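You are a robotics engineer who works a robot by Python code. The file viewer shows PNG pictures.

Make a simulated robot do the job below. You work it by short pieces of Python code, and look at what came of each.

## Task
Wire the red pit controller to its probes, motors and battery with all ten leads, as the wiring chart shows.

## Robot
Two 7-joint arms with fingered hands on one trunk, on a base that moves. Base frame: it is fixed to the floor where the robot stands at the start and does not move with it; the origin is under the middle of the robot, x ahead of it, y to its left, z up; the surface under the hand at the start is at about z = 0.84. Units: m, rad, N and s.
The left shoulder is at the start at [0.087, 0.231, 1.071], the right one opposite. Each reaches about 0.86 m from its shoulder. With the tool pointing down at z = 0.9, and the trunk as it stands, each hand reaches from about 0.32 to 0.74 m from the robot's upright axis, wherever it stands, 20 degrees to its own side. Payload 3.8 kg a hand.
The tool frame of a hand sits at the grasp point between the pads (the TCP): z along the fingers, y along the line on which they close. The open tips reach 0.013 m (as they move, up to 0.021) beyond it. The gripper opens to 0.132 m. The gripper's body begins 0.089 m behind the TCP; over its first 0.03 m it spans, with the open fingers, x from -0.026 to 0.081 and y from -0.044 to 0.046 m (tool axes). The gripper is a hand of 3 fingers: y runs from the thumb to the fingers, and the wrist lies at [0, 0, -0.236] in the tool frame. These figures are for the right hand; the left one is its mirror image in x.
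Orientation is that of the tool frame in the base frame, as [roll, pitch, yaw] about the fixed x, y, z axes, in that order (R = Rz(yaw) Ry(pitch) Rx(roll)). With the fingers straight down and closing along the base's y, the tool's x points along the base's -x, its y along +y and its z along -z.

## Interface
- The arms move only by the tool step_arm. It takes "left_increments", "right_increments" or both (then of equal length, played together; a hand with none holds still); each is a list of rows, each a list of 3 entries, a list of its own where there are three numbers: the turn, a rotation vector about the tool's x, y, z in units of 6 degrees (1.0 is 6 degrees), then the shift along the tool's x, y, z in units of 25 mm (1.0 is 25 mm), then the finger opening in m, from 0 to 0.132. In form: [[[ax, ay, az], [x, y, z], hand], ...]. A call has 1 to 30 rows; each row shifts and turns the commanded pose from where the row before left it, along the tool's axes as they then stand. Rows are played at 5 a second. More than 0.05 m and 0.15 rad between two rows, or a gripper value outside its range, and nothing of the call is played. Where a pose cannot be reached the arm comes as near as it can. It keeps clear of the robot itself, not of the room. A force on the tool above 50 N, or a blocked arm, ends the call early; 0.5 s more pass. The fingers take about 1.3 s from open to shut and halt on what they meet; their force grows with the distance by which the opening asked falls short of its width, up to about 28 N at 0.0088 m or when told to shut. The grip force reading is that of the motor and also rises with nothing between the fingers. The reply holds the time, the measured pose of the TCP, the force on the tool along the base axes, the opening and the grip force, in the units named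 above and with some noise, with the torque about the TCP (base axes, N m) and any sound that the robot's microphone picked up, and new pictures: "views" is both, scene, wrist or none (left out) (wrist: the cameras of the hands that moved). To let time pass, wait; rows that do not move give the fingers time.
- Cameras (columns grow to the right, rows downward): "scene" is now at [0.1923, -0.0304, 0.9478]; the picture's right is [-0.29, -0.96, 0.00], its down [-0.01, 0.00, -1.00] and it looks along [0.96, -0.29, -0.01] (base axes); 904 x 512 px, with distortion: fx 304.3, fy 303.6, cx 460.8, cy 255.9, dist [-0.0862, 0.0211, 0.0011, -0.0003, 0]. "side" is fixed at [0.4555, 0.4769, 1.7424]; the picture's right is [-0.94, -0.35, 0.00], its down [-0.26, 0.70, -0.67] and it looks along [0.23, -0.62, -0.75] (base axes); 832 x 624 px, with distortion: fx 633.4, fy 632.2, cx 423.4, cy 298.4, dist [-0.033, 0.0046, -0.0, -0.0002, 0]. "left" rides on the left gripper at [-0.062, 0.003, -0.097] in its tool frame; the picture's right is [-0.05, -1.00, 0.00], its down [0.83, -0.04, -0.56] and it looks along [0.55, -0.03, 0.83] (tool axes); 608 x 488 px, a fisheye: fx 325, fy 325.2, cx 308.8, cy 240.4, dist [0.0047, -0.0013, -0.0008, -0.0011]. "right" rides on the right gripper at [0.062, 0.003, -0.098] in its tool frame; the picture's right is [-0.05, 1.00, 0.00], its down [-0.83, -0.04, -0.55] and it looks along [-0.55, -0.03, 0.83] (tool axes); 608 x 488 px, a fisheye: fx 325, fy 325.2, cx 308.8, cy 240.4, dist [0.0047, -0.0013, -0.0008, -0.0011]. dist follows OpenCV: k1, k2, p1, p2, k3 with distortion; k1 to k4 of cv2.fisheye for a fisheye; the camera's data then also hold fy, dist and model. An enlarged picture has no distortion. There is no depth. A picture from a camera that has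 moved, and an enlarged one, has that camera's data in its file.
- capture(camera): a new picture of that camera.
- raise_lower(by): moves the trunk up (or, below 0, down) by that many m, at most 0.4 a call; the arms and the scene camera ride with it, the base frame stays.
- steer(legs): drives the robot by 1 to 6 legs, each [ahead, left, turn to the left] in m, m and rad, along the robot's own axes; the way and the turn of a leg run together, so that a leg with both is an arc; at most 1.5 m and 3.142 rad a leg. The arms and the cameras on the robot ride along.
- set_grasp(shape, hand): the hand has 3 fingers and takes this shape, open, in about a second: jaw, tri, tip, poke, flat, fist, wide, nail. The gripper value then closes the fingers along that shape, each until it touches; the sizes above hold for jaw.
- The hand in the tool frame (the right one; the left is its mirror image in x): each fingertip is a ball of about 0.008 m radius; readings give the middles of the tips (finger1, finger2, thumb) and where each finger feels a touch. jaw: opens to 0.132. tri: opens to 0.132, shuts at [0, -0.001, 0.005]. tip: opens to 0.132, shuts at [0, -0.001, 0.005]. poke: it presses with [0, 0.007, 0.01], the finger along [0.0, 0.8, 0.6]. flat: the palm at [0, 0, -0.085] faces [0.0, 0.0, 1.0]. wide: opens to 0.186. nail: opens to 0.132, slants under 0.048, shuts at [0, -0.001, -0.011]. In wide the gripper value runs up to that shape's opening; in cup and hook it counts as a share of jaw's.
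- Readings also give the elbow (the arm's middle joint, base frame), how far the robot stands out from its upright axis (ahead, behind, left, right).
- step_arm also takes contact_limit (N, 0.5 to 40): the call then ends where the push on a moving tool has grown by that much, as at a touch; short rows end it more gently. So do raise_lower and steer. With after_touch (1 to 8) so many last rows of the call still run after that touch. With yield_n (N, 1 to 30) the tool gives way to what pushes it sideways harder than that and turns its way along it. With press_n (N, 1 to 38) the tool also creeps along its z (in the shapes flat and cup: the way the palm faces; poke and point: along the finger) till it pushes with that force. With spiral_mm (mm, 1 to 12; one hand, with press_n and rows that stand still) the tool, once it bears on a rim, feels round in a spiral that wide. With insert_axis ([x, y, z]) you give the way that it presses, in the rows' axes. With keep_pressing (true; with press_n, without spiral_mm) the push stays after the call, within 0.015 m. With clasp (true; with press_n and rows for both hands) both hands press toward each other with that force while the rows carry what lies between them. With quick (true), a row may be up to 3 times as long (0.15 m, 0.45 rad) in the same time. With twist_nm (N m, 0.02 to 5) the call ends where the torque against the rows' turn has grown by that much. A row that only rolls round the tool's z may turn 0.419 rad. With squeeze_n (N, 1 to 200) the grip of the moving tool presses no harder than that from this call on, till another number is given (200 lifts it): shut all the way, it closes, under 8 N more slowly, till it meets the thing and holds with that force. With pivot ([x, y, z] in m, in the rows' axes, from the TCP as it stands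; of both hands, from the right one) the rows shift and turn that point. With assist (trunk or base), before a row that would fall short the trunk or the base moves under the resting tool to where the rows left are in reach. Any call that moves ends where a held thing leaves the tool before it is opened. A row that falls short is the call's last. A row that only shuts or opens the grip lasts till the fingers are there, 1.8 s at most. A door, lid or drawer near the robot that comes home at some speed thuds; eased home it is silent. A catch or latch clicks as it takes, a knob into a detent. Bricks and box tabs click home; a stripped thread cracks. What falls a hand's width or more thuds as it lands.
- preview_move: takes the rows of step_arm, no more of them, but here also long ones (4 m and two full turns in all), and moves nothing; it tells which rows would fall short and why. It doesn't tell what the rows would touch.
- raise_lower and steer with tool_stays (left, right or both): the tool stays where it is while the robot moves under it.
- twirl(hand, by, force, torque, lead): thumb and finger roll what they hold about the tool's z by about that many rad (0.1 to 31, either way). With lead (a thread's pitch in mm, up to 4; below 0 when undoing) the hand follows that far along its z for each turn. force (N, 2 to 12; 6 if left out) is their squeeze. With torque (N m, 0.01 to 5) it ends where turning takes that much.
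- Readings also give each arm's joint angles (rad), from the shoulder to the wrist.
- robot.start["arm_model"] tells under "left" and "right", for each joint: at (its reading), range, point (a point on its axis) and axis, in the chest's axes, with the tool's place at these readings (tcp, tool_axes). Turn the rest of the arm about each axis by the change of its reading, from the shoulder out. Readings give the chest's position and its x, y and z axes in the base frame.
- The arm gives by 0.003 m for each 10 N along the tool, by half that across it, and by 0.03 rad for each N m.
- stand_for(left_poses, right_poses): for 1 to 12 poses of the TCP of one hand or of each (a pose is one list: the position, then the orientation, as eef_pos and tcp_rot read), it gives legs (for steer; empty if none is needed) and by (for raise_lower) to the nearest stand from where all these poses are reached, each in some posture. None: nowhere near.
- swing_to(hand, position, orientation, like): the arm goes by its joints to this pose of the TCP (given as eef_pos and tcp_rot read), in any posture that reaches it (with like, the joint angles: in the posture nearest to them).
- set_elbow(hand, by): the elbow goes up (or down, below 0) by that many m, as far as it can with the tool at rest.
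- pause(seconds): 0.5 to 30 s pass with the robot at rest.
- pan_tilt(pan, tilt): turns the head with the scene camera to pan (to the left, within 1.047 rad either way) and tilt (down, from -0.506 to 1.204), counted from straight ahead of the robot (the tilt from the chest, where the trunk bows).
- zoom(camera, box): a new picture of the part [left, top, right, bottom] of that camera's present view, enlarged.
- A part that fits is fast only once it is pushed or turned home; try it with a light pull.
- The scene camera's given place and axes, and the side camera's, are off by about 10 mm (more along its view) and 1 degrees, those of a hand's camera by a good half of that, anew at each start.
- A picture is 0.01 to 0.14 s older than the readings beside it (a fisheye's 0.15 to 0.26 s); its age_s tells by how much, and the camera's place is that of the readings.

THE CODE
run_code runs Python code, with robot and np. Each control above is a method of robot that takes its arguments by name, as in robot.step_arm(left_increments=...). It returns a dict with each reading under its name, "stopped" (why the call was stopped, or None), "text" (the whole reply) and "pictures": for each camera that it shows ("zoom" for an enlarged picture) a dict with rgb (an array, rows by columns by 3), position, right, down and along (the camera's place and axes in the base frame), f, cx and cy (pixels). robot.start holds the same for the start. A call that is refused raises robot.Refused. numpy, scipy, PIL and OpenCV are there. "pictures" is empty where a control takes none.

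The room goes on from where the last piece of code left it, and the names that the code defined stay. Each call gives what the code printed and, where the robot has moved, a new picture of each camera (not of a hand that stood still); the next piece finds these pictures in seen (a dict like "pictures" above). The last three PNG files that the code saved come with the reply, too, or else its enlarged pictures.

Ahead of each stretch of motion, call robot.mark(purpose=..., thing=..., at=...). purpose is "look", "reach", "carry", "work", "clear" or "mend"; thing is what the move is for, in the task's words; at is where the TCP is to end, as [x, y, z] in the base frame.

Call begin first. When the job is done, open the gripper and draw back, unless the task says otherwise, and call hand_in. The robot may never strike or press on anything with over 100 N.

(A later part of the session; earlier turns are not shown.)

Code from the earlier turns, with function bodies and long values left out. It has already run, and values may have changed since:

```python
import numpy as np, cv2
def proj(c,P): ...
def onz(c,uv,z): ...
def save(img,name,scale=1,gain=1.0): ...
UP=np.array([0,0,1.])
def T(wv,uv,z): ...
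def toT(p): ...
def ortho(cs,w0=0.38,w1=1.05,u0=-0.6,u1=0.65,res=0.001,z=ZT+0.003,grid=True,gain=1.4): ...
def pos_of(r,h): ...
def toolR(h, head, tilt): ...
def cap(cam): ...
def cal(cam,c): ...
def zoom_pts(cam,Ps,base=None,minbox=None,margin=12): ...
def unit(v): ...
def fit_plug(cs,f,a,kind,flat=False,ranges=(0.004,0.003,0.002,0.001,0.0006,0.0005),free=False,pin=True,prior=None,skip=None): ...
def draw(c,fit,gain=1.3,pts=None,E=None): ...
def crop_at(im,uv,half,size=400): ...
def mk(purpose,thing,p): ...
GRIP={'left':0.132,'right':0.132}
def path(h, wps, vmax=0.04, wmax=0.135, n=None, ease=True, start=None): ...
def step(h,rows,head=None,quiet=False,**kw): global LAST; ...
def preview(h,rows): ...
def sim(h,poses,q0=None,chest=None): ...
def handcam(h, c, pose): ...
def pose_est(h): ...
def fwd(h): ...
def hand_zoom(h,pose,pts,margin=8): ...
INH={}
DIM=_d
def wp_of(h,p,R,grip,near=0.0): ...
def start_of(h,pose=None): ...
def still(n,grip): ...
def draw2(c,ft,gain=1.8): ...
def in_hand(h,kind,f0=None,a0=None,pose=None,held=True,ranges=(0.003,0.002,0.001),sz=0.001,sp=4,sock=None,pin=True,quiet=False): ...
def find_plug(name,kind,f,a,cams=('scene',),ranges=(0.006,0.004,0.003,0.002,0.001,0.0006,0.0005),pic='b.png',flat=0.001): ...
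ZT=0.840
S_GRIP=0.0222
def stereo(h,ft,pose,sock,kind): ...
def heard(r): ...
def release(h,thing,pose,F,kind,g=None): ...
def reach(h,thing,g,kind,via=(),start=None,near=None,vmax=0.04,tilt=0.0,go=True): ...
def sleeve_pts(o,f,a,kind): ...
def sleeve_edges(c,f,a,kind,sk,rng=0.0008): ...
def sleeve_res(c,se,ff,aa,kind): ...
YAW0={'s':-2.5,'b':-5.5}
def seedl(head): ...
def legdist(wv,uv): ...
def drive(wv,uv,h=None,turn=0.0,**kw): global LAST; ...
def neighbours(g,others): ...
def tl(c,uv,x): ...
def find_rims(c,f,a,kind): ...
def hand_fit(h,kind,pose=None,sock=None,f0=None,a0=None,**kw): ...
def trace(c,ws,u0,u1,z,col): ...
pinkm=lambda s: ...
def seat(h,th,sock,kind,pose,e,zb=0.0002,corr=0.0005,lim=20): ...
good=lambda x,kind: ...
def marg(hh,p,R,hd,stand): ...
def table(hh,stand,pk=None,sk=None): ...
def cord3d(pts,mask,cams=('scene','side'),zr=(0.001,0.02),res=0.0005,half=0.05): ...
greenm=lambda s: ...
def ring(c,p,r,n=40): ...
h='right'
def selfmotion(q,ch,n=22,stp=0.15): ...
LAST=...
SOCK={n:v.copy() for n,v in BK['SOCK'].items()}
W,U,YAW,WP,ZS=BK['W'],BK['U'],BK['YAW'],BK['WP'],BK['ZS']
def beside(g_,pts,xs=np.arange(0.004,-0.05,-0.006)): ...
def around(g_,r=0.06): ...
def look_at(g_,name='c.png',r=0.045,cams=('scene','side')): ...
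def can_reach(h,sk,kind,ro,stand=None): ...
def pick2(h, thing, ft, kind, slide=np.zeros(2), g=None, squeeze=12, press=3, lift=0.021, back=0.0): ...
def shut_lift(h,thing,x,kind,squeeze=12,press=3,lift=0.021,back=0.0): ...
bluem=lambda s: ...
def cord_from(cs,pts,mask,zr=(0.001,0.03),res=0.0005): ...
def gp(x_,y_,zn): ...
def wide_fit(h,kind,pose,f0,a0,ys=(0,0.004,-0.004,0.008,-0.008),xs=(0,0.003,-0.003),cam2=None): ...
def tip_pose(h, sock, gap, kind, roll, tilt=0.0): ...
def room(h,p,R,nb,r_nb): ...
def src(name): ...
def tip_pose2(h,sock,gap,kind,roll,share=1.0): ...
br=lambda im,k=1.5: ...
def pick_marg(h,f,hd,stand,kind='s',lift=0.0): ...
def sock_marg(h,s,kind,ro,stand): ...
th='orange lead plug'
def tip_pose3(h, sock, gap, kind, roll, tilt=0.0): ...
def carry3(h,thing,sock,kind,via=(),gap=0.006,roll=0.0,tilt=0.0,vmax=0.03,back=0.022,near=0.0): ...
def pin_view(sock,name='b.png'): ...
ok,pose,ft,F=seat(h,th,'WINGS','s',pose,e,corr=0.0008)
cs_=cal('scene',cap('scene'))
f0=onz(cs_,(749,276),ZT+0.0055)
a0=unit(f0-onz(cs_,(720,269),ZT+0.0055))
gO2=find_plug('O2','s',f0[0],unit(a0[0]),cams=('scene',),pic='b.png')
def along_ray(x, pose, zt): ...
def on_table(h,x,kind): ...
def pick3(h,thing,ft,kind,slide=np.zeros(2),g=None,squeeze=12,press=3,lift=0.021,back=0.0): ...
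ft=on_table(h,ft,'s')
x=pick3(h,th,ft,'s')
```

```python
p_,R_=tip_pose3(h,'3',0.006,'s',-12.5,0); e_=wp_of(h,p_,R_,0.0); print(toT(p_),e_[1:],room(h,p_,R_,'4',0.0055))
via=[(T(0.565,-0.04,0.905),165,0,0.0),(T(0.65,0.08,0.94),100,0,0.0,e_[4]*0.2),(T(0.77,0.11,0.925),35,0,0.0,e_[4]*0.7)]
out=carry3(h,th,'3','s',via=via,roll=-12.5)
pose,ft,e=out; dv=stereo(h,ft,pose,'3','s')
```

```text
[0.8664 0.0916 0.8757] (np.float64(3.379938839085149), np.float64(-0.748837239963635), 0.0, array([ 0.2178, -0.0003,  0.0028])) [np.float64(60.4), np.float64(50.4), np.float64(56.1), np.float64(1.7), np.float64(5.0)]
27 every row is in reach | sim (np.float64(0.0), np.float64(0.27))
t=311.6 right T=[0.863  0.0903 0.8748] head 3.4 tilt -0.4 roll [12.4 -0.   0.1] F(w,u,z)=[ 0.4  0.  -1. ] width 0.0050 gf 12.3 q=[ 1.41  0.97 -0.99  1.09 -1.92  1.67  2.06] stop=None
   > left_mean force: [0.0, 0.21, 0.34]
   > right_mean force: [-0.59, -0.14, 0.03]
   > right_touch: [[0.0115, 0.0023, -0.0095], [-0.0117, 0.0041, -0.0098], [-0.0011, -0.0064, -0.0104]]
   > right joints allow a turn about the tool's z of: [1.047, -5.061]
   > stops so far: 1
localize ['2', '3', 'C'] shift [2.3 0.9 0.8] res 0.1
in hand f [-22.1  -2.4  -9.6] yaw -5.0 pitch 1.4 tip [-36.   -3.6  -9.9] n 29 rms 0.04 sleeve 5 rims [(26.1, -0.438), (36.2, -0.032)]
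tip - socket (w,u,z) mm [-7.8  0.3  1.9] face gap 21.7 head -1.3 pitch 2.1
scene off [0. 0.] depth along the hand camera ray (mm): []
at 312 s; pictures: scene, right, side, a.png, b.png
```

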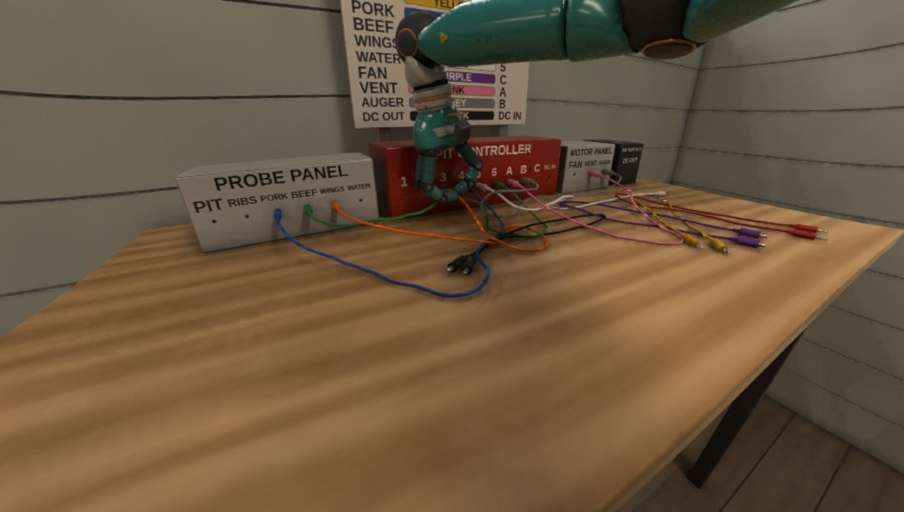

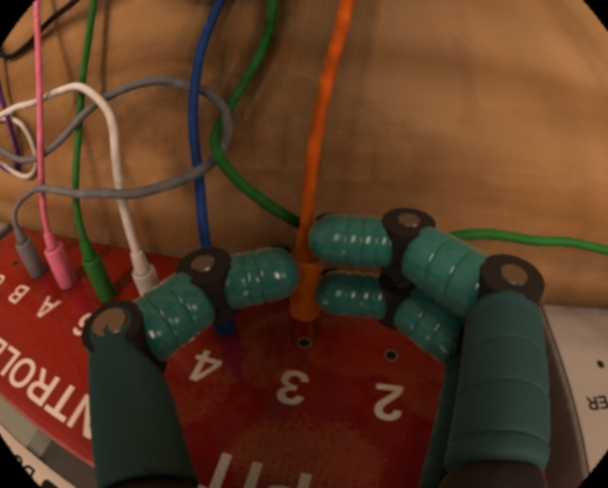

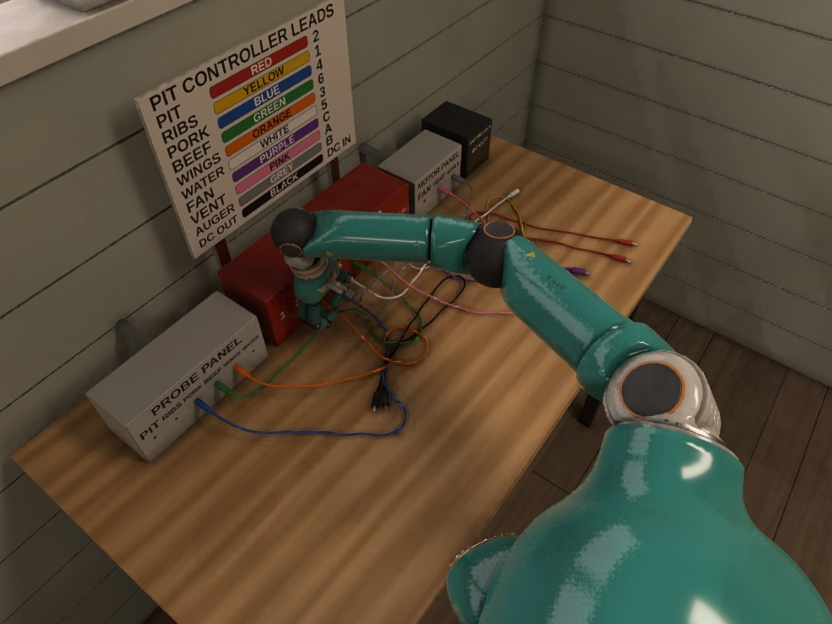

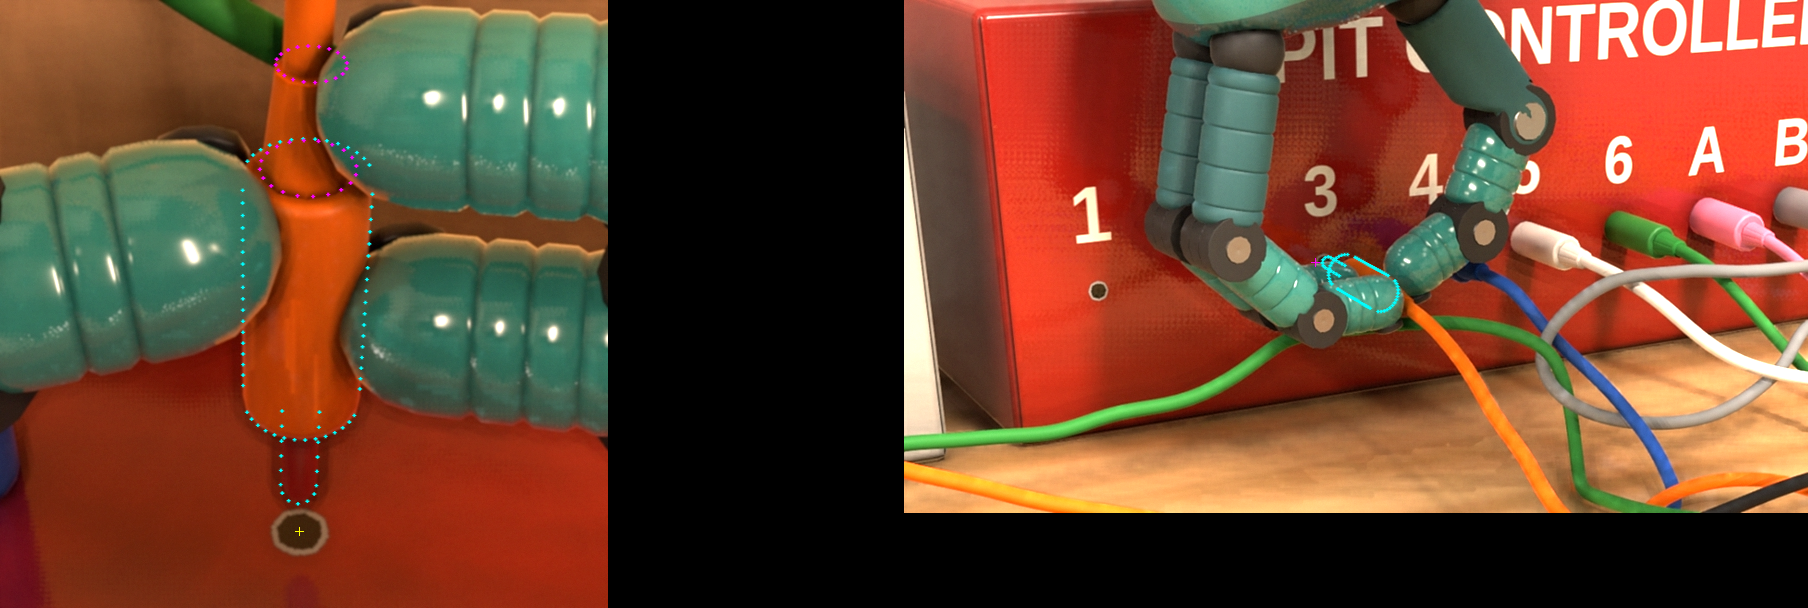

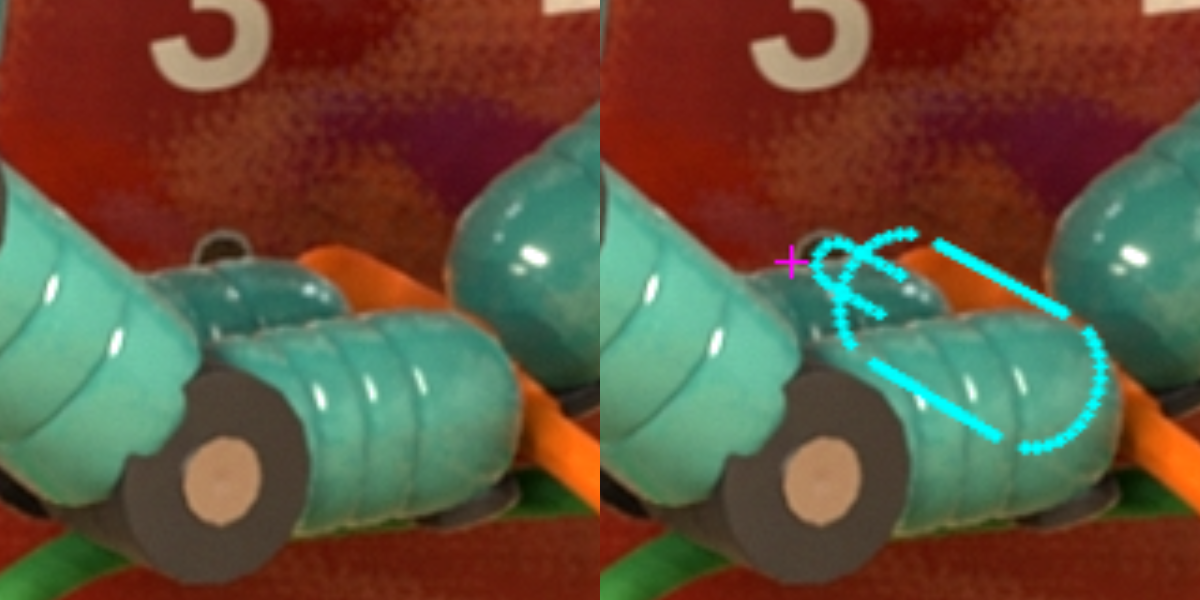

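```python
e=np.array([-0.0064,0.0003,0.0003]); INH[h]=(ft['ft']+np.array([-0.0014,0,0.0015]),ft['at'])
ok,pose,ft,F=seat(h,th,'3','s',pose,e,corr=0.0005)
```

```text
entered: F [-4.5 -0.7 -0.9] tq [-0.02 -0.03 -0.02] gf 21.9 [] 
localize [] shift [0. 0. 0.] res 0.0
in hand f [-22.8  -2.2  -8.3] yaw -4.2 pitch 2.3 tip [-36.7  -3.2  -8.9] n 15 rms 0.06 sleeve 5 rims [(26.05, -0.428), (36.2, -0.023)]
tip - socket (w,u,z) mm [ 4.8 -0.4  0.4] face gap 9.1 head -0.4 pitch 2.5
pushed: F [-6.5 -0.2  1.5] tq [ 0.01 -0.12  0.02] gf 21.7 ['heard: snap'] stopped in row 10 (right hand): the force on the tool change [[0.0092, 0.0012, -0.0069], [-0.01, 0.0034, -0.0079], [-0.0019, -0.0054, -0.0081]]
localize [] shift [0. 0. 0.] res 0.0
in hand f [-21.8  -0.7  -7.9] yaw -1.1 pitch 4.5 tip [-35.7  -1.   -8.9] n 11 rms 0.16 sleeve 5 rims [(26.05, -0.565), (36.15, -0.048)]
tip - socket (w,u,z) mm [13.2  0.6  1. ] face gap 0.6 head 3.0 pitch 3.8
pull F [ 4.7 -1.9 -0. ] gap 2.1 []
CHECK pull
at 317 s; pictures: scene, right, side, a.png
```

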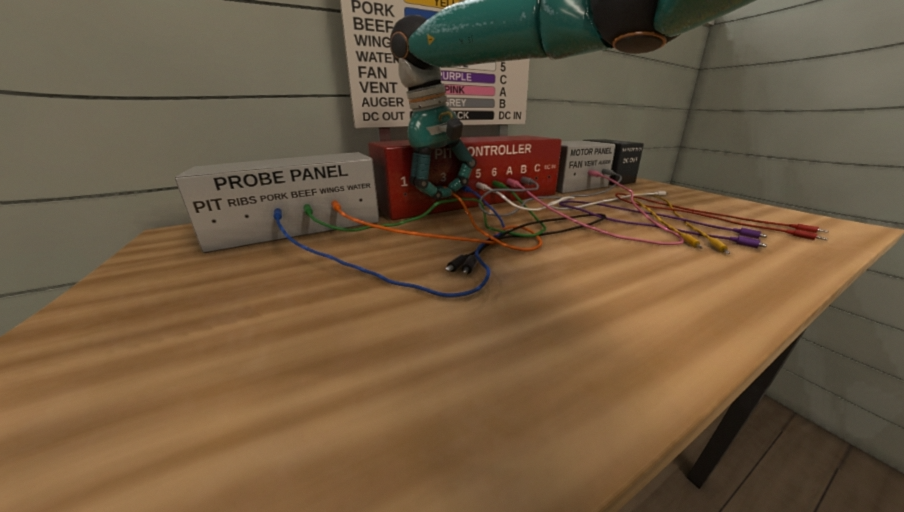

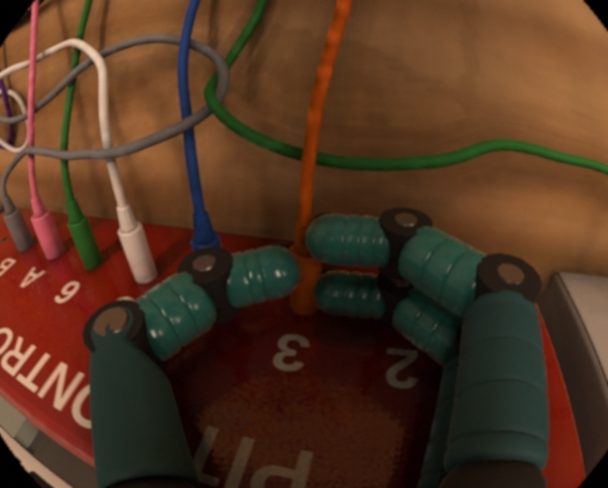

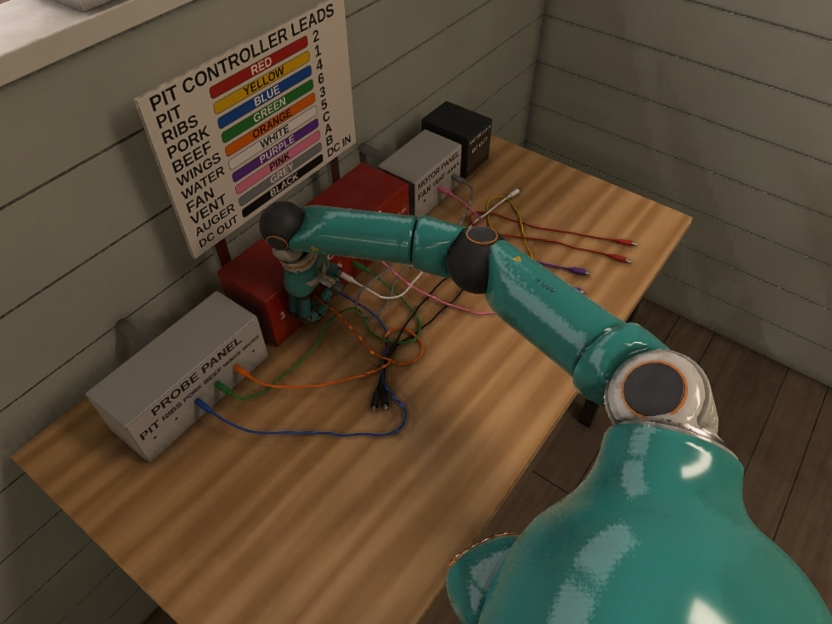

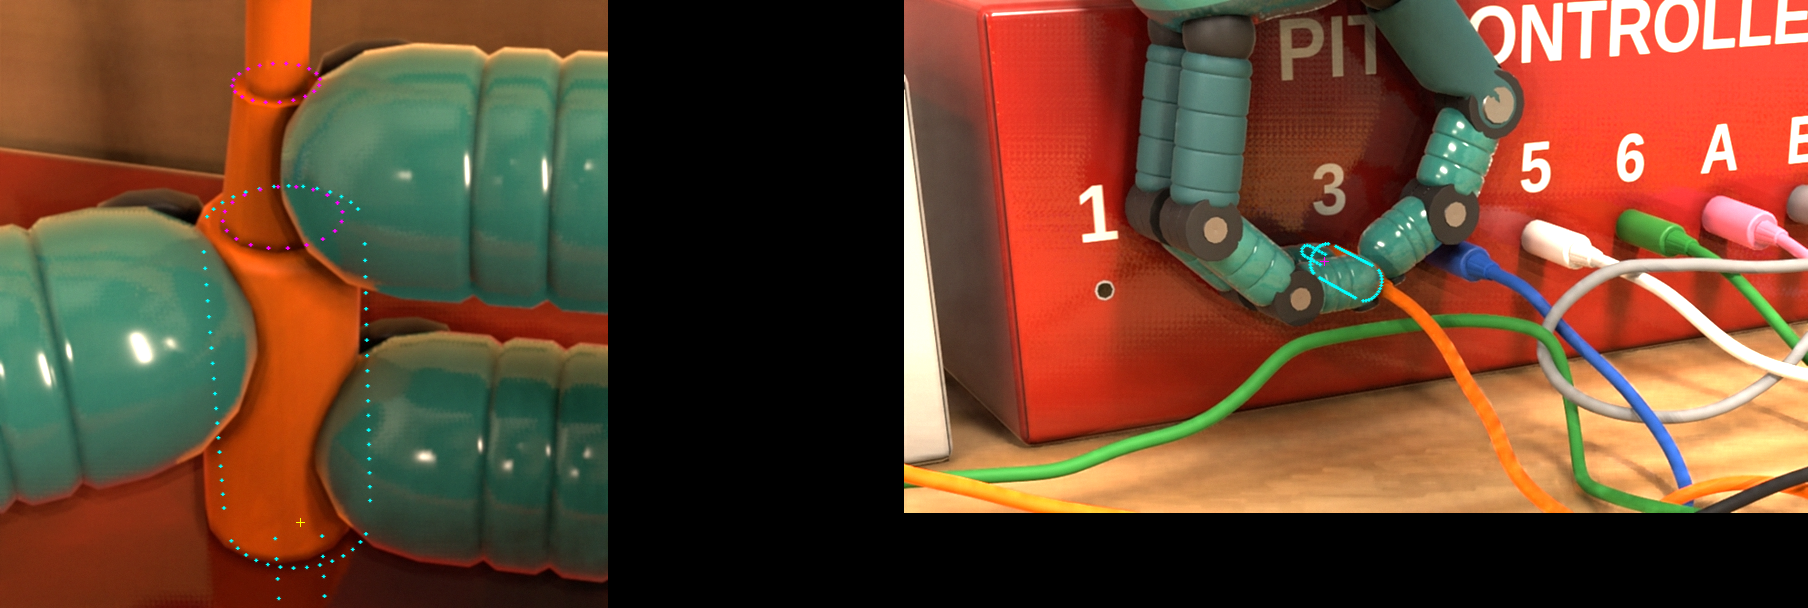

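```python
def pose_marg(h,p,hd,stand,tilt=0):
    m=marg(h,p,toolR(h,hd,tilt),hd,stand); return None if m is None else round(m[0],2)
for stand in [(0.263,0.317,13),(0.275,0.27,13),(0.275,0.27,5),(0.275,0.22,13),(0.275,0.22,20),(0.25,0.22,13)]:
    print(stand,round(legdist(*stand[:2]),3),'white',pose_marg('right',T(0.80,-0.265,0.837),262,stand),pose_marg('right',T(0.73,-0.12,0.92),280,stand),'yel',pose_marg('right',T(0.76,-0.41,0.837),125,stand),pose_marg('right',T(0.76,-0.40,1.2),125,stand),
      'blk',pose_marg('right',T(0.72,-0.17,0.837),180,stand),'R2',pick_marg('right',T(0.5,-0.38,0.84),192,stand),'P2',pick_marg('right',T(0.535,-0.247,0.84),195,stand,'b'),
      {s:sock_marg('right',s,k,ro,stand) for s,k,ro in (('WATER','s',10),('RIBS','s',-10),('PIT','s',-10),('2','s',-12.5),('C','b',14),('FAN','b',-4),('DCOUT','b',0))})
```

```text
(0.263, 0.317, 13) 0.287 white None 0.07 yel None None blk 0.66 R2 0.37 P2 0.3 {'WATER': np.float64(0.71), 'RIBS': None, 'PIT': None, '2': np.float64(0.58), 'C': np.float64(0.63), 'FAN': None, 'DCOUT': None}
(0.275, 0.27, 13) 0.314 white None 0.24 yel 0.67 None blk 0.65 R2 0.31 P2 0.26 {'WATER': np.float64(0.61), 'RIBS': None, 'PIT': None, '2': np.float64(0.57), 'C': np.float64(0.73), 'FAN': np.float64(0.69), 'DCOUT': None}
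(0.275, 0.27, 5) 0.314 white None 0.28 yel 0.49 None blk 0.74 R2 0.41 P2 0.4 {'WATER': np.float64(0.73), 'RIBS': None, 'PIT': None, '2': np.float64(0.56), 'C': np.float64(0.65), 'FAN': np.float64(0.48), 'DCOUT': None}
(0.275, 0.22, 13) 0.355 white 0.2 0.43 yel 0.82 None blk 0.56 R2 0.26 P2 0.22 {'WATER': np.float64(0.58), 'RIBS': None, 'PIT': None, '2': np.float64(0.54), 'C': np.float64(0.78), 'FAN': np.float64(0.71), 'DCOUT': None}
(0.275, 0.22, 20) 0.355 white 0.12 0.38 yel 0.68 0.08 blk 0.48 R2 0.16 P2 0.17 {'WATER': np.float64(0.49), 'RIBS': None, 'PIT': None, '2': np.float64(0.45), 'C': np.float64(0.85), 'FAN': np.float64(0.77), 'DCOUT': None}
(0.25, 0.22, 13) 0.369 white 0.16 0.4 yel 0.88 None blk 0.64 R2 0.3 P2 0.28 {'WATER': np.float64(0.69), 'RIBS': None, 'PIT': None, '2': np.float64(0.55), 'C': np.float64(0.73), 'FAN': np.float64(0.67), 'DCOUT': None}
at 317 s; pictures: none, as the robot has not moved
```

```python
for stand in [(0.275,0.27,13),(0.275,0.22,13),(0.275,0.18,8),(0.26,0.15,5)]:
    print(stand,{hd:pose_marg('right',T(0.79,-0.265,0.837),hd,stand) for hd in (-100,-85,-70,-50,80,230,245,260)},'yel up',[pose_marg('right',T(0.76,-0.40,z),125,stand,ti) for z,ti in((1.1,0),(1.2,0))],'WATER',sock_marg('right','WATER','s',10,stand))
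for stand in [(0.263,0.317,24),(0.24,0.35,24),(0.24,0.35,30),(0.275,0.27,30),(0.275,0.29,24),(0.22,0.375,25)]:
    print(stand,round(legdist(*stand[:2]),3),{s:sock_marg('right',s,k,ro,stand) for s,k,ro in (('RIBS','s',-10),('PIT','s',-10),('1','s',-12.5))},'R1',pick_marg('right',T(0.53,-0.42,0.84),215,stand),'Y',pick_marg('right',T(0.54,-0.12,0.84),180,stand))
```

```text
(0.275, 0.27, 13) {-100: None, -85: None, -70: np.float64(0.23), -50: np.float64(0.57), 80: np.float64(0.84), 230: np.float64(0.58), 245: np.float64(0.32), 260: np.float64(0.07)} yel up [np.float64(0.17), None] WATER 0.61
(0.275, 0.22, 13) {-100: None, -85: None, -70: np.float64(0.04), -50: np.float64(0.38), 80: np.float64(0.85), 230: np.float64(0.77), 245: np.float64(0.51), 260: np.float64(0.24)} yel up [np.float64(0.19), None] WATER 0.58
(0.275, 0.18, 8) {-100: None, -85: None, -70: None, -50: np.float64(0.24), 80: np.float64(0.88), 230: np.float64(0.87), 245: np.float64(0.65), 260: np.float64(0.38)} yel up [np.float64(0.19), None] WATER 0.68
(0.26, 0.15, 5) {-100: None, -85: None, -70: None, -50: np.float64(0.18), 80: np.float64(0.83), 230: np.float64(0.82), 245: np.float64(0.7), 260: np.float64(0.44)} yel up [np.float64(0.22), None] WATER None
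(0.263, 0.317, 24) 0.287 {'RIBS': np.float64(0.48), 'PIT': np.float64(0.48), '1': np.float64(0.52)} R1 None Y 0.16
(0.24, 0.35, 24) 0.283 {'RIBS': np.float64(0.54), 'PIT': np.float64(0.49), '1': np.float64(0.59)} R1 None Y 0.19
(0.24, 0.35, 30) 0.283 {'RIBS': np.float64(0.45), 'PIT': np.float64(0.48), '1': np.float64(0.6)} R1 None Y 0.15
(0.275, 0.27, 30) 0.314 {'RIBS': np.float64(0.37), 'PIT': np.float64(0.46), '1': np.float64(0.38)} R1 None Y None
(0.275, 0.29, 24) 0.299 {'RIBS': np.float64(0.46), 'PIT': np.float64(0.31), '1': np.float64(0.45)} R1 None Y 0.07
(0.22, 0.375, 25) 0.286 {'RIBS': np.float64(0.53), 'PIT': np.float64(0.49), '1': np.float64(0.6)} R1 None Y 0.22
at 317 s; pictures: none, as the robot has not moved
```

```python
st,up=release(h,th,pose,F,'s',g=0.016)
th='white lead'
tgt=T(0.70,0.0,0.97); mk('reach',th,tgt)
rows,ps,he=path(h,[up,(T(0.84,0.08,0.935),15,0,0.016,st[4]*0.5),(tgt,125,0,0.016)],start=st)
pv=preview(h,rows); print(len(rows),pv.split('\n')[0][:300],sim(h,ps)[1:])
if pv.startswith('every'):
    r=step(h,rows,head=he,quiet=True); print(heard(r),r['stopped'])
    if not r['stopped']:
        mk('reach',th,T(0.80,-0.26,0.85)); drive(0.272,0.195,h,turn=9)
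        z=cal('scene',zoom_pts('scene',[SOCK['2']+UP*0.02,SOCK['5']-UP*0.02-W*0.04])); save(br(z['rgb']),'a.png')
```

```text
released, width 0.0141 [] None
18 every row is in reach (np.float64(0.0), np.float64(0.32))
[] None
base [0.272 0.193 9.435] None []
t=324.5 right T=[ 0.7582 -0.1793  0.9694] head 125.3 tilt -0.3 roll [ 0.2 -0.   0. ] F(w,u,z)=[ 0.5 -1.   0.4] width 0.0163 gf 0.0 q=[ 1.03  1.71 -0.7   1.82 -1.41  1.55 -0.01] stop=None
   > stops so far: 1
at 324 s; pictures: scene, right, left, side, a.png
```

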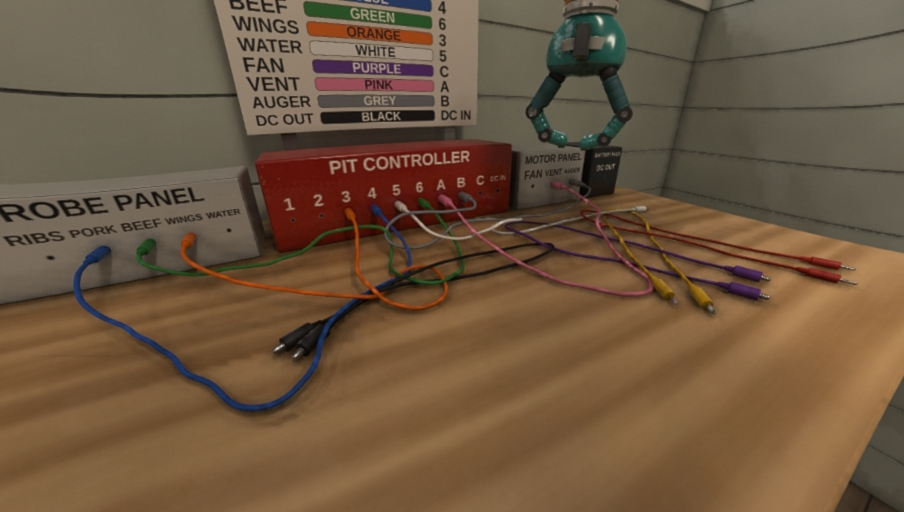

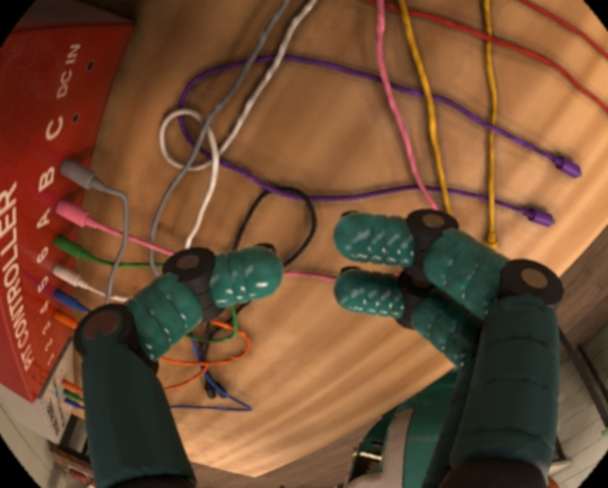

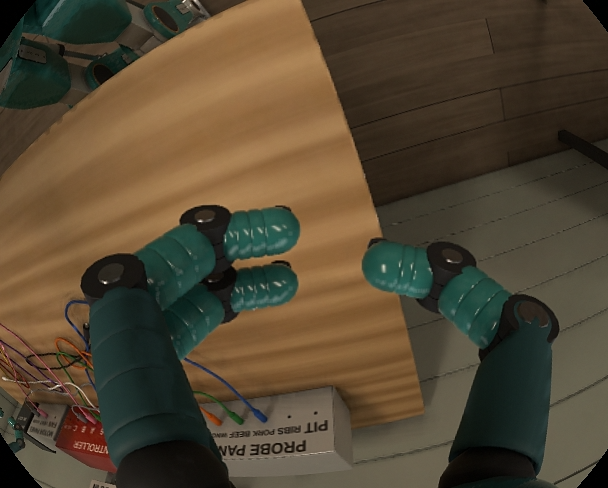

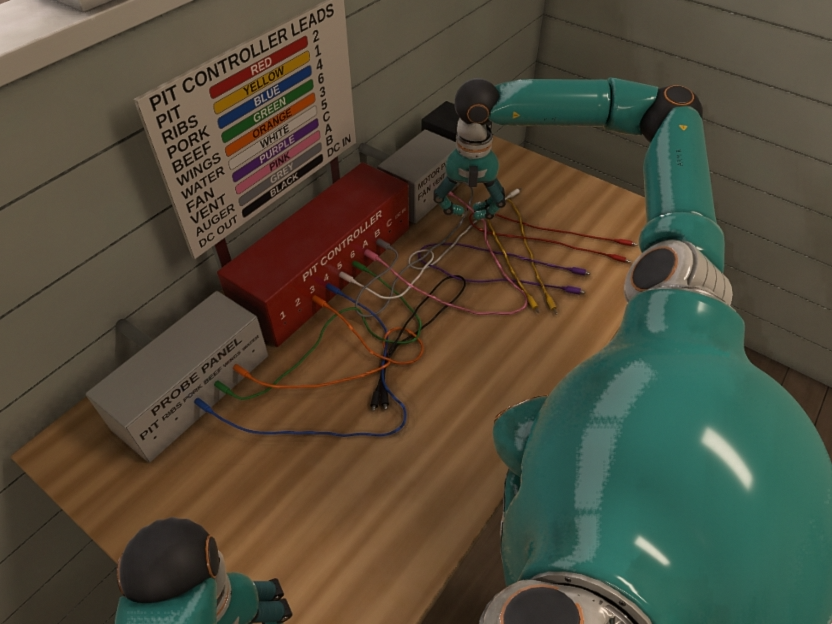

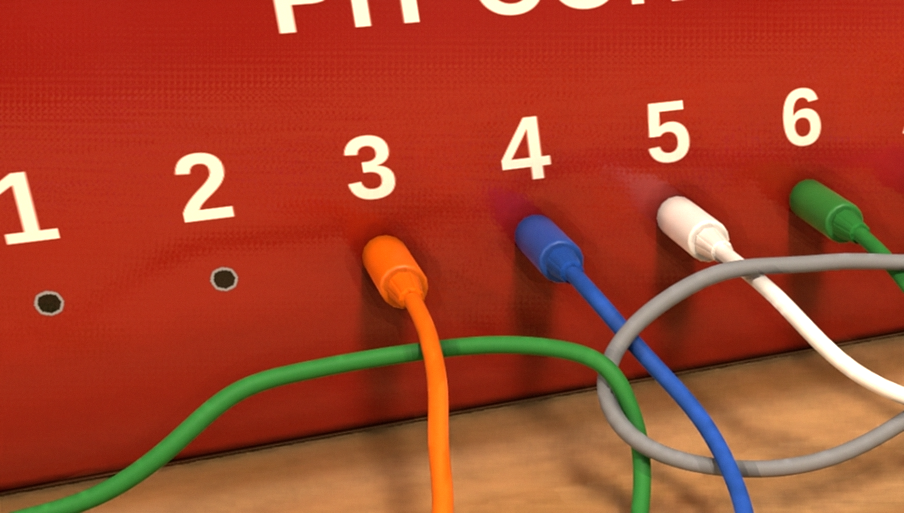

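```python
open('lib27.py','w').write('''
def seat_gap(sock,kind,cam='side'):
    f=SOCK[sock]; c=cal(cam,zoom_pts(cam,[f+UP*0.02+U*0.02,f-W*0.045-UP*0.02-U*0.02]))
    def prior(ff,aa): return [(aa@U)/0.01,aa[2]/0.01,(ff-f)[2]/0.0003]
    x=fit_plug([c],f.copy(),W.copy(),kind,ranges=(0.003,0.002,0.001,0.0006),prior=prior,pin=False); m=proj(c,f-W*0.015)[0]
    im=crop_at(draw(c,x,1.6,[f]),m,int(0.035*c['f']/np.linalg.norm(f-c['position'])),300); cv2.putText(im,sock,(5,25),0,0.8,(255,255,0),2)
    return np.round(toT(x['f']-f)*1e3,1),round(x['rms'],2),x['n'],im
''')
exec(open('lib27.py').read())
ims=[]
for s,k in (('3','s'),('4','s'),('5','s'),('6','s'),('B','b'),('WINGS','s')):
    try:
        o=seat_gap(s,k); print(s,o[:3]); ims.append(o[3])
    except Exception as ex: print(s,ex)
save(np.hstack(ims),'a.png')
pose=pose_est(h)
z=cal('side',zoom_pts('side',[T(0.87,-0.12,ZT),T(0.70,-0.12,ZT),T(0.87,-0.46,ZT),T(0.70,-0.46,ZT)])); 
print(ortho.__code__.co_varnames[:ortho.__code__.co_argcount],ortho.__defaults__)
z3=cal('scene',zoom_pts('scene',[T(0.85,-0.12,ZT),T(0.72,-0.2,ZT),T(0.85,-0.47,ZT+0.04),T(0.72,-0.47,ZT)]))
save(cv2.resize(br(z3['rgb'],1.5),None,fx=1.5,fy=1.5),'b.png')
```

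```text
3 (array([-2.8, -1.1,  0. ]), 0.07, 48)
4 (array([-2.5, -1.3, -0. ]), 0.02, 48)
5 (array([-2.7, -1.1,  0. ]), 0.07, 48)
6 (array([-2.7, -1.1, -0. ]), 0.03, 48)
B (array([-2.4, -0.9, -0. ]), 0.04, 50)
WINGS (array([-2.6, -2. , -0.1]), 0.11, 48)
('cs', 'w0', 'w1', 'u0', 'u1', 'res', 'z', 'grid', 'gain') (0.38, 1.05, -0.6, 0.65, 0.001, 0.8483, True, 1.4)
at 324 s; pictures: a.png, b.png
```

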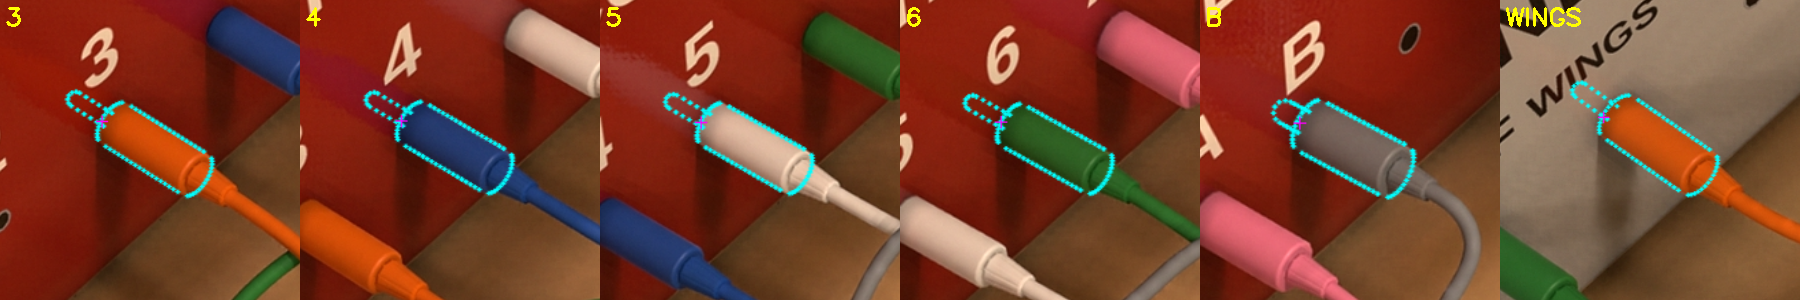

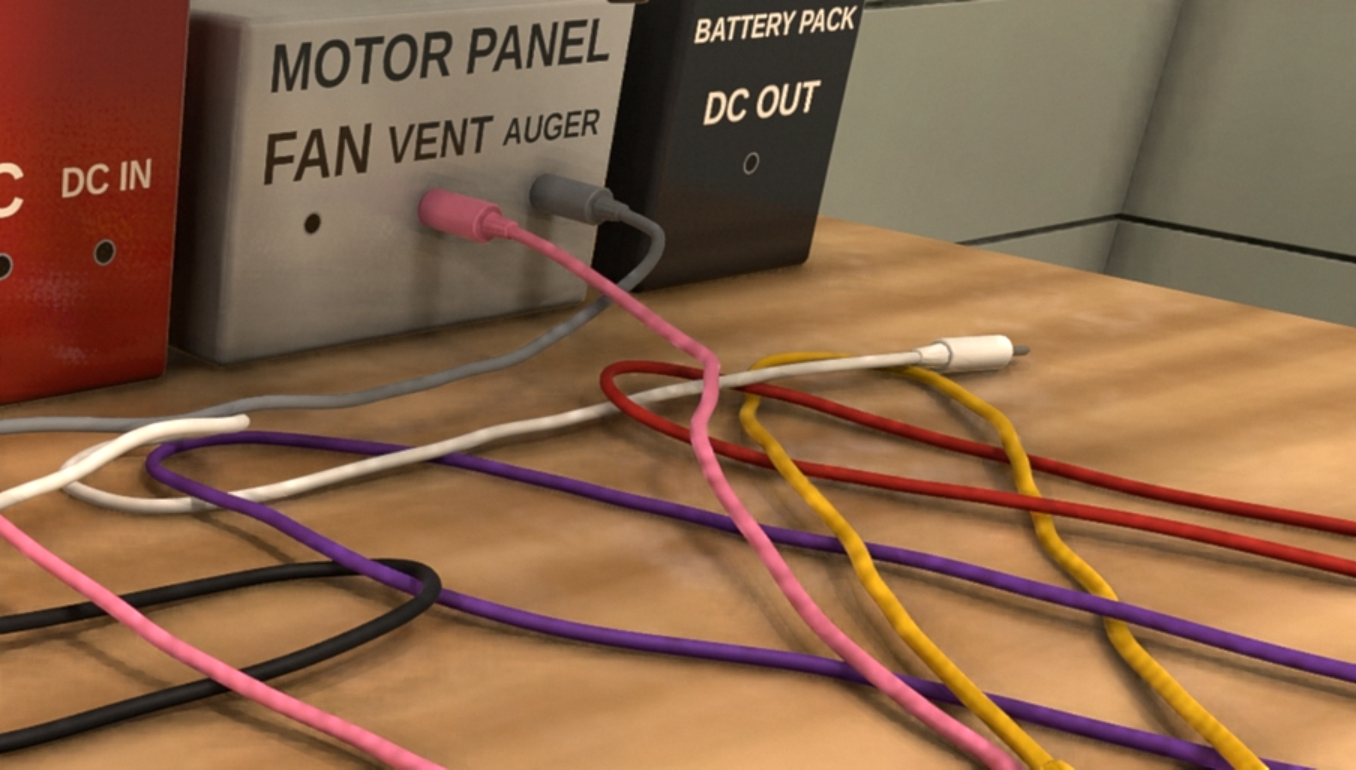

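```python
ch=handcam(h,cap(h),pose)
zs=cal('scene',zoom_pts('scene',[T(0.86,-0.1,ZT),T(0.70,-0.12,ZT),T(0.86,-0.48,ZT),T(0.70,-0.48,ZT)]))
a=ortho([ch],w0=0.66,w1=0.92,u0=-0.5,u1=-0.02,res=0.0005,z=ZT+0.005); b=ortho([zs],w0=0.66,w1=0.92,u0=-0.5,u1=-0.02,res=0.0005,z=ZT+0.005); c=ortho([z],w0=0.66,w1=0.92,u0=-0.5,u1=-0.02,res=0.0005,z=ZT+0.005)
print(type(a),np.shape(a))
save(np.vstack([a,b]),'a.png'); save(c,'b.png')
```

```text
<class 'numpy.ndarray'> (520, 960, 3)
at 324 s; pictures: a.png, b.png
```

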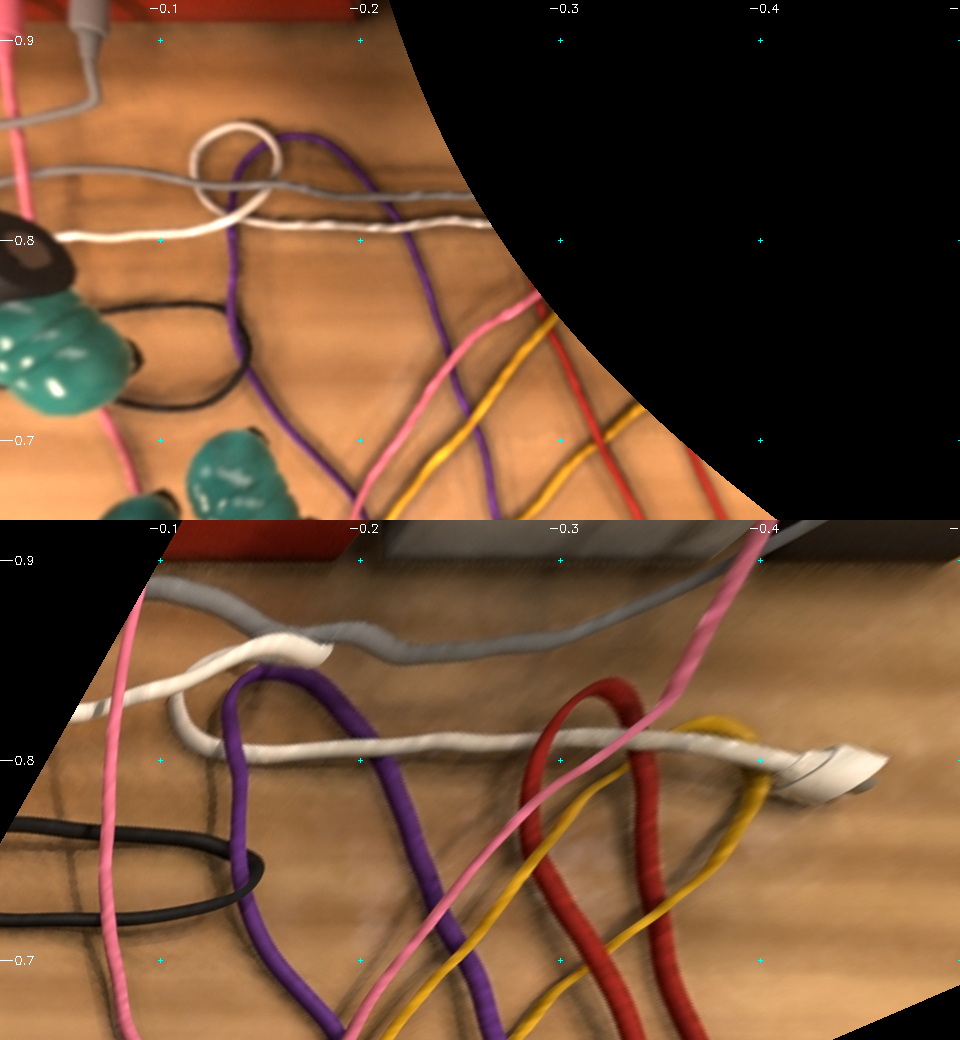

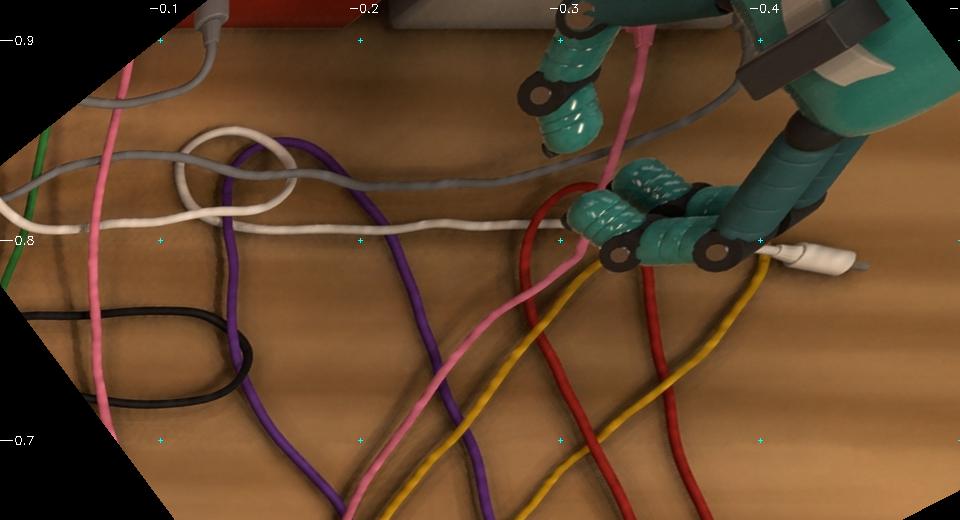

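```python
pg=T(0.806,-0.247,0.858); mk('reach',th,pg-UP*0.02)
st=start_of(h); rows,ps,he=path(h,[(T(0.795,-0.235,0.915),235,0,0.014),(pg+UP*0.018,264,0,0.014),(pg,264,0,0.014)],start=st)
pv=preview(h,rows); print(len(rows),pv.split('\n')[0][:300],sim(h,ps)[1:])
if pv.startswith('every'):
    r=step(h,rows+still(2,0.014),head=he); pose=pose_est(h)
    def under(name='a.png',r_=0.04):
        p=pose[0].copy(); p[2]=ZT+0.004; c=hand_zoom(h,pose,[p+W*a+U*b for a in(-r_,r_) for b in(-r_,r_)],margin=2); save(br(c['rgb'],1.1),name); return c
    c1=under()
    zs=cal('scene',zoom_pts('scene',[pg+UP*0.02+W*0.04,pg-UP*0.02-W*0.04,pg+U*0.04,pg-U*0.04])); save(br(zs['rgb'],1.5),'b.png')
```

```text
20 every row is in reach (np.float64(0.0), np.float64(0.3))
t=329.0 right T=[ 0.8061 -0.2438  0.8579] head 264.1 tilt 0.1 roll [ 0.3  0.  -0. ] F(w,u,z)=[-0.5 -0.4  0.5] width 0.0147 gf 0.0 q=[ 0.88  1.5  -0.72  1.46 -1.57  1.42 -2.7 ] stop=None
   > left_mean force: [0.21, 0.33, 0.06]
   > right_mean force: [-0.05, 0.09, -0.2]
   > right joints allow a turn about the tool's z of: [5.585, -0.175]
   > stops so far: 1
at 329 s; pictures: scene, right, side, a.png, b.png
```

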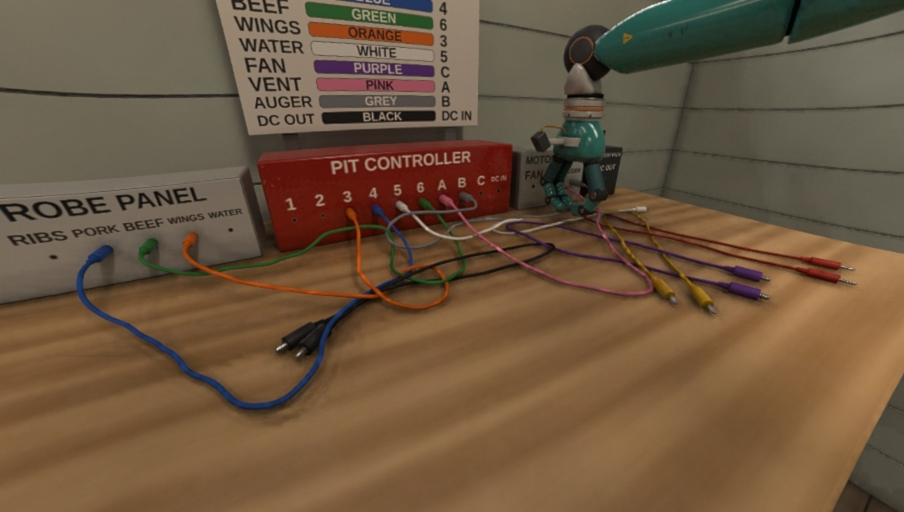

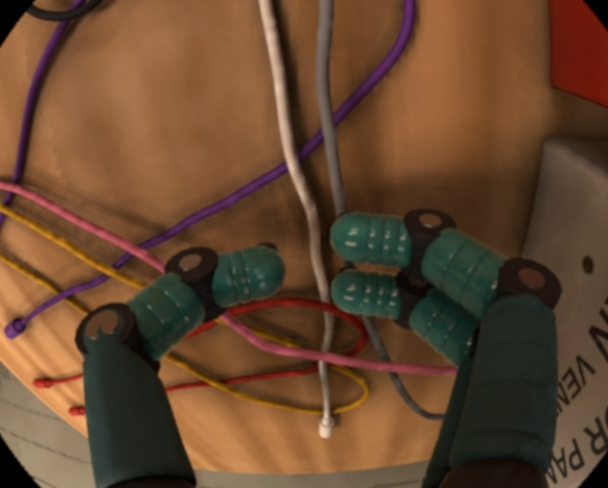

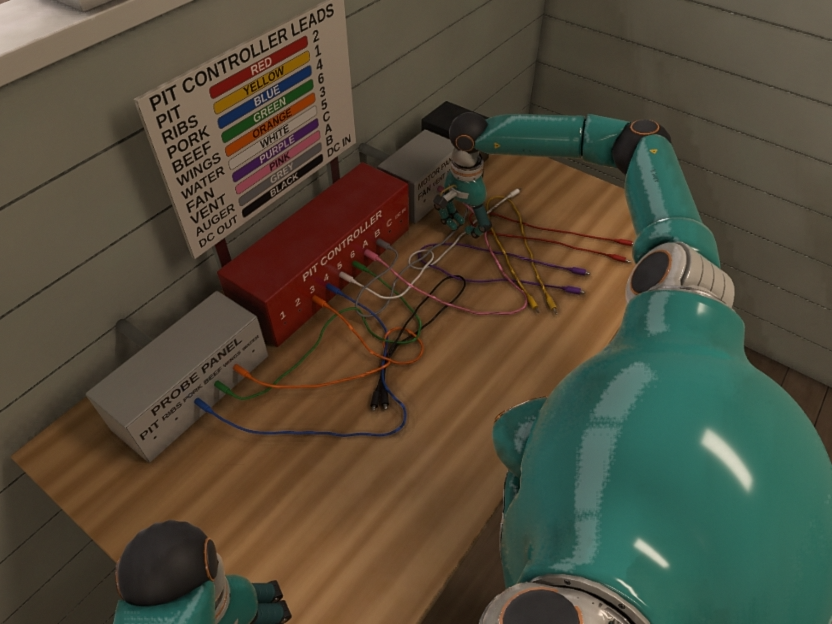

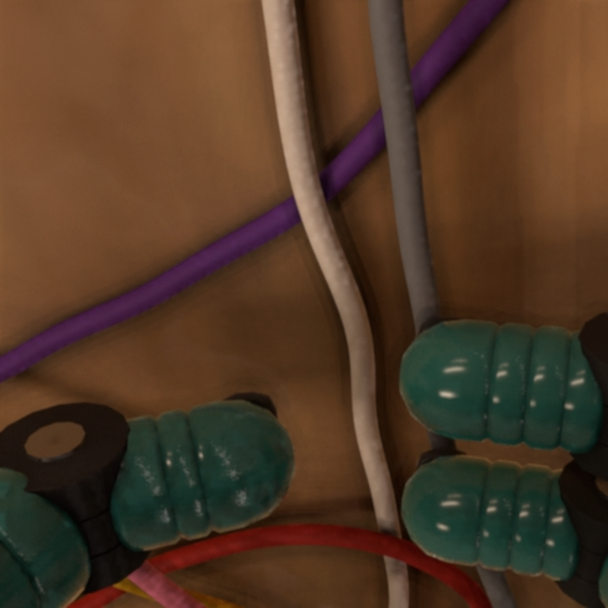

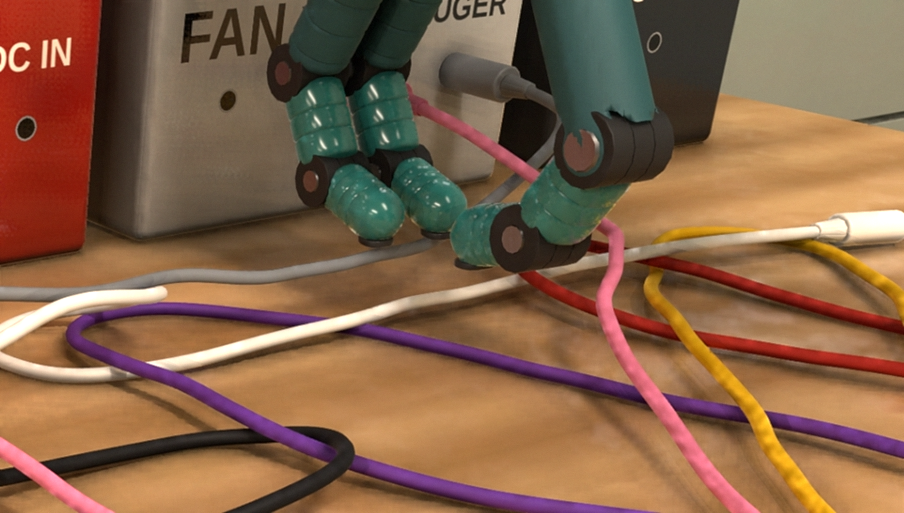

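```python
p,R=pose
for nm,pts,zz in (('white',[(310,200),(345,290),(360,350),(363,410),(385,500)],0.005),('grey',[(405,200),(425,310),(440,445),(490,590)],0.014),('purple',[(325,185),(160,280),(0,365)],0.002),('red',[(390,545),(300,535),(180,555)],0.006)):
    P=onz(c1,np.array(pts,float),ZT+zz); print(nm,np.round((P-p)@R*1e3,1)[:,:2].tolist())
print(LAST[h+'_fingertips'])
```

```text
white [[27.6, -3.6], [12.8, 0.6], [1.8, 2.4], [-10.4, 2.3], [-31.5, 5.4]]
grey [[30.2, 9.7], [13.5, 12.3], [-11.6, 14.7], [-47.2, 24.4]]
purple [[28.7, -1.4], [14.8, -28.7], [0.5, -59.1]]
red [[-42.4, 6.0], [-38.7, -11.2], [-42.8, -35.3]]
[[0.0117, 0.0153, -0.0109], [-0.0111, 0.0157, -0.0111], [0.0006, -0.016, -0.0117]]
at 329 s; pictures: none, as the robot has not moved
```

```python
g=0.014; mk('reach',th,p+R@np.array([-0.004,-0.009,0.021]))
rows=[[[0,0,0],[-0.16,-0.26,0.2],g]]+[[[0,0,0],[0,0,0.26],g]]*2+still(2,g)
r=step(h,rows,press_n=2.5,quiet=True)
for _ in range(3):
    if r[h+'_wrist_force'][2]>1.6 or r['stopped']: break
    r=step(h,still(2,g),press_n=2.5,quiet=True)
print(toT(pos_of(r,h)),r[h+'_wrist_force'],r.get(h+'_touch'),r['stopped'])
pose=pose_est(h); c1=under(r_=0.03)
zs=cal('scene',zoom_pts('scene',[pg+UP*0.01+W*0.04,pg-UP*0.02-W*0.04,pg+U*0.04,pg-U*0.04])); save(br(zs['rgb'],1.5),'b.png')
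```

```text
[ 0.8003 -0.2468  0.8391] [1.2, -1.4, 5.0] None None
at 330 s; pictures: scene, right, side, a.png, b.png
```

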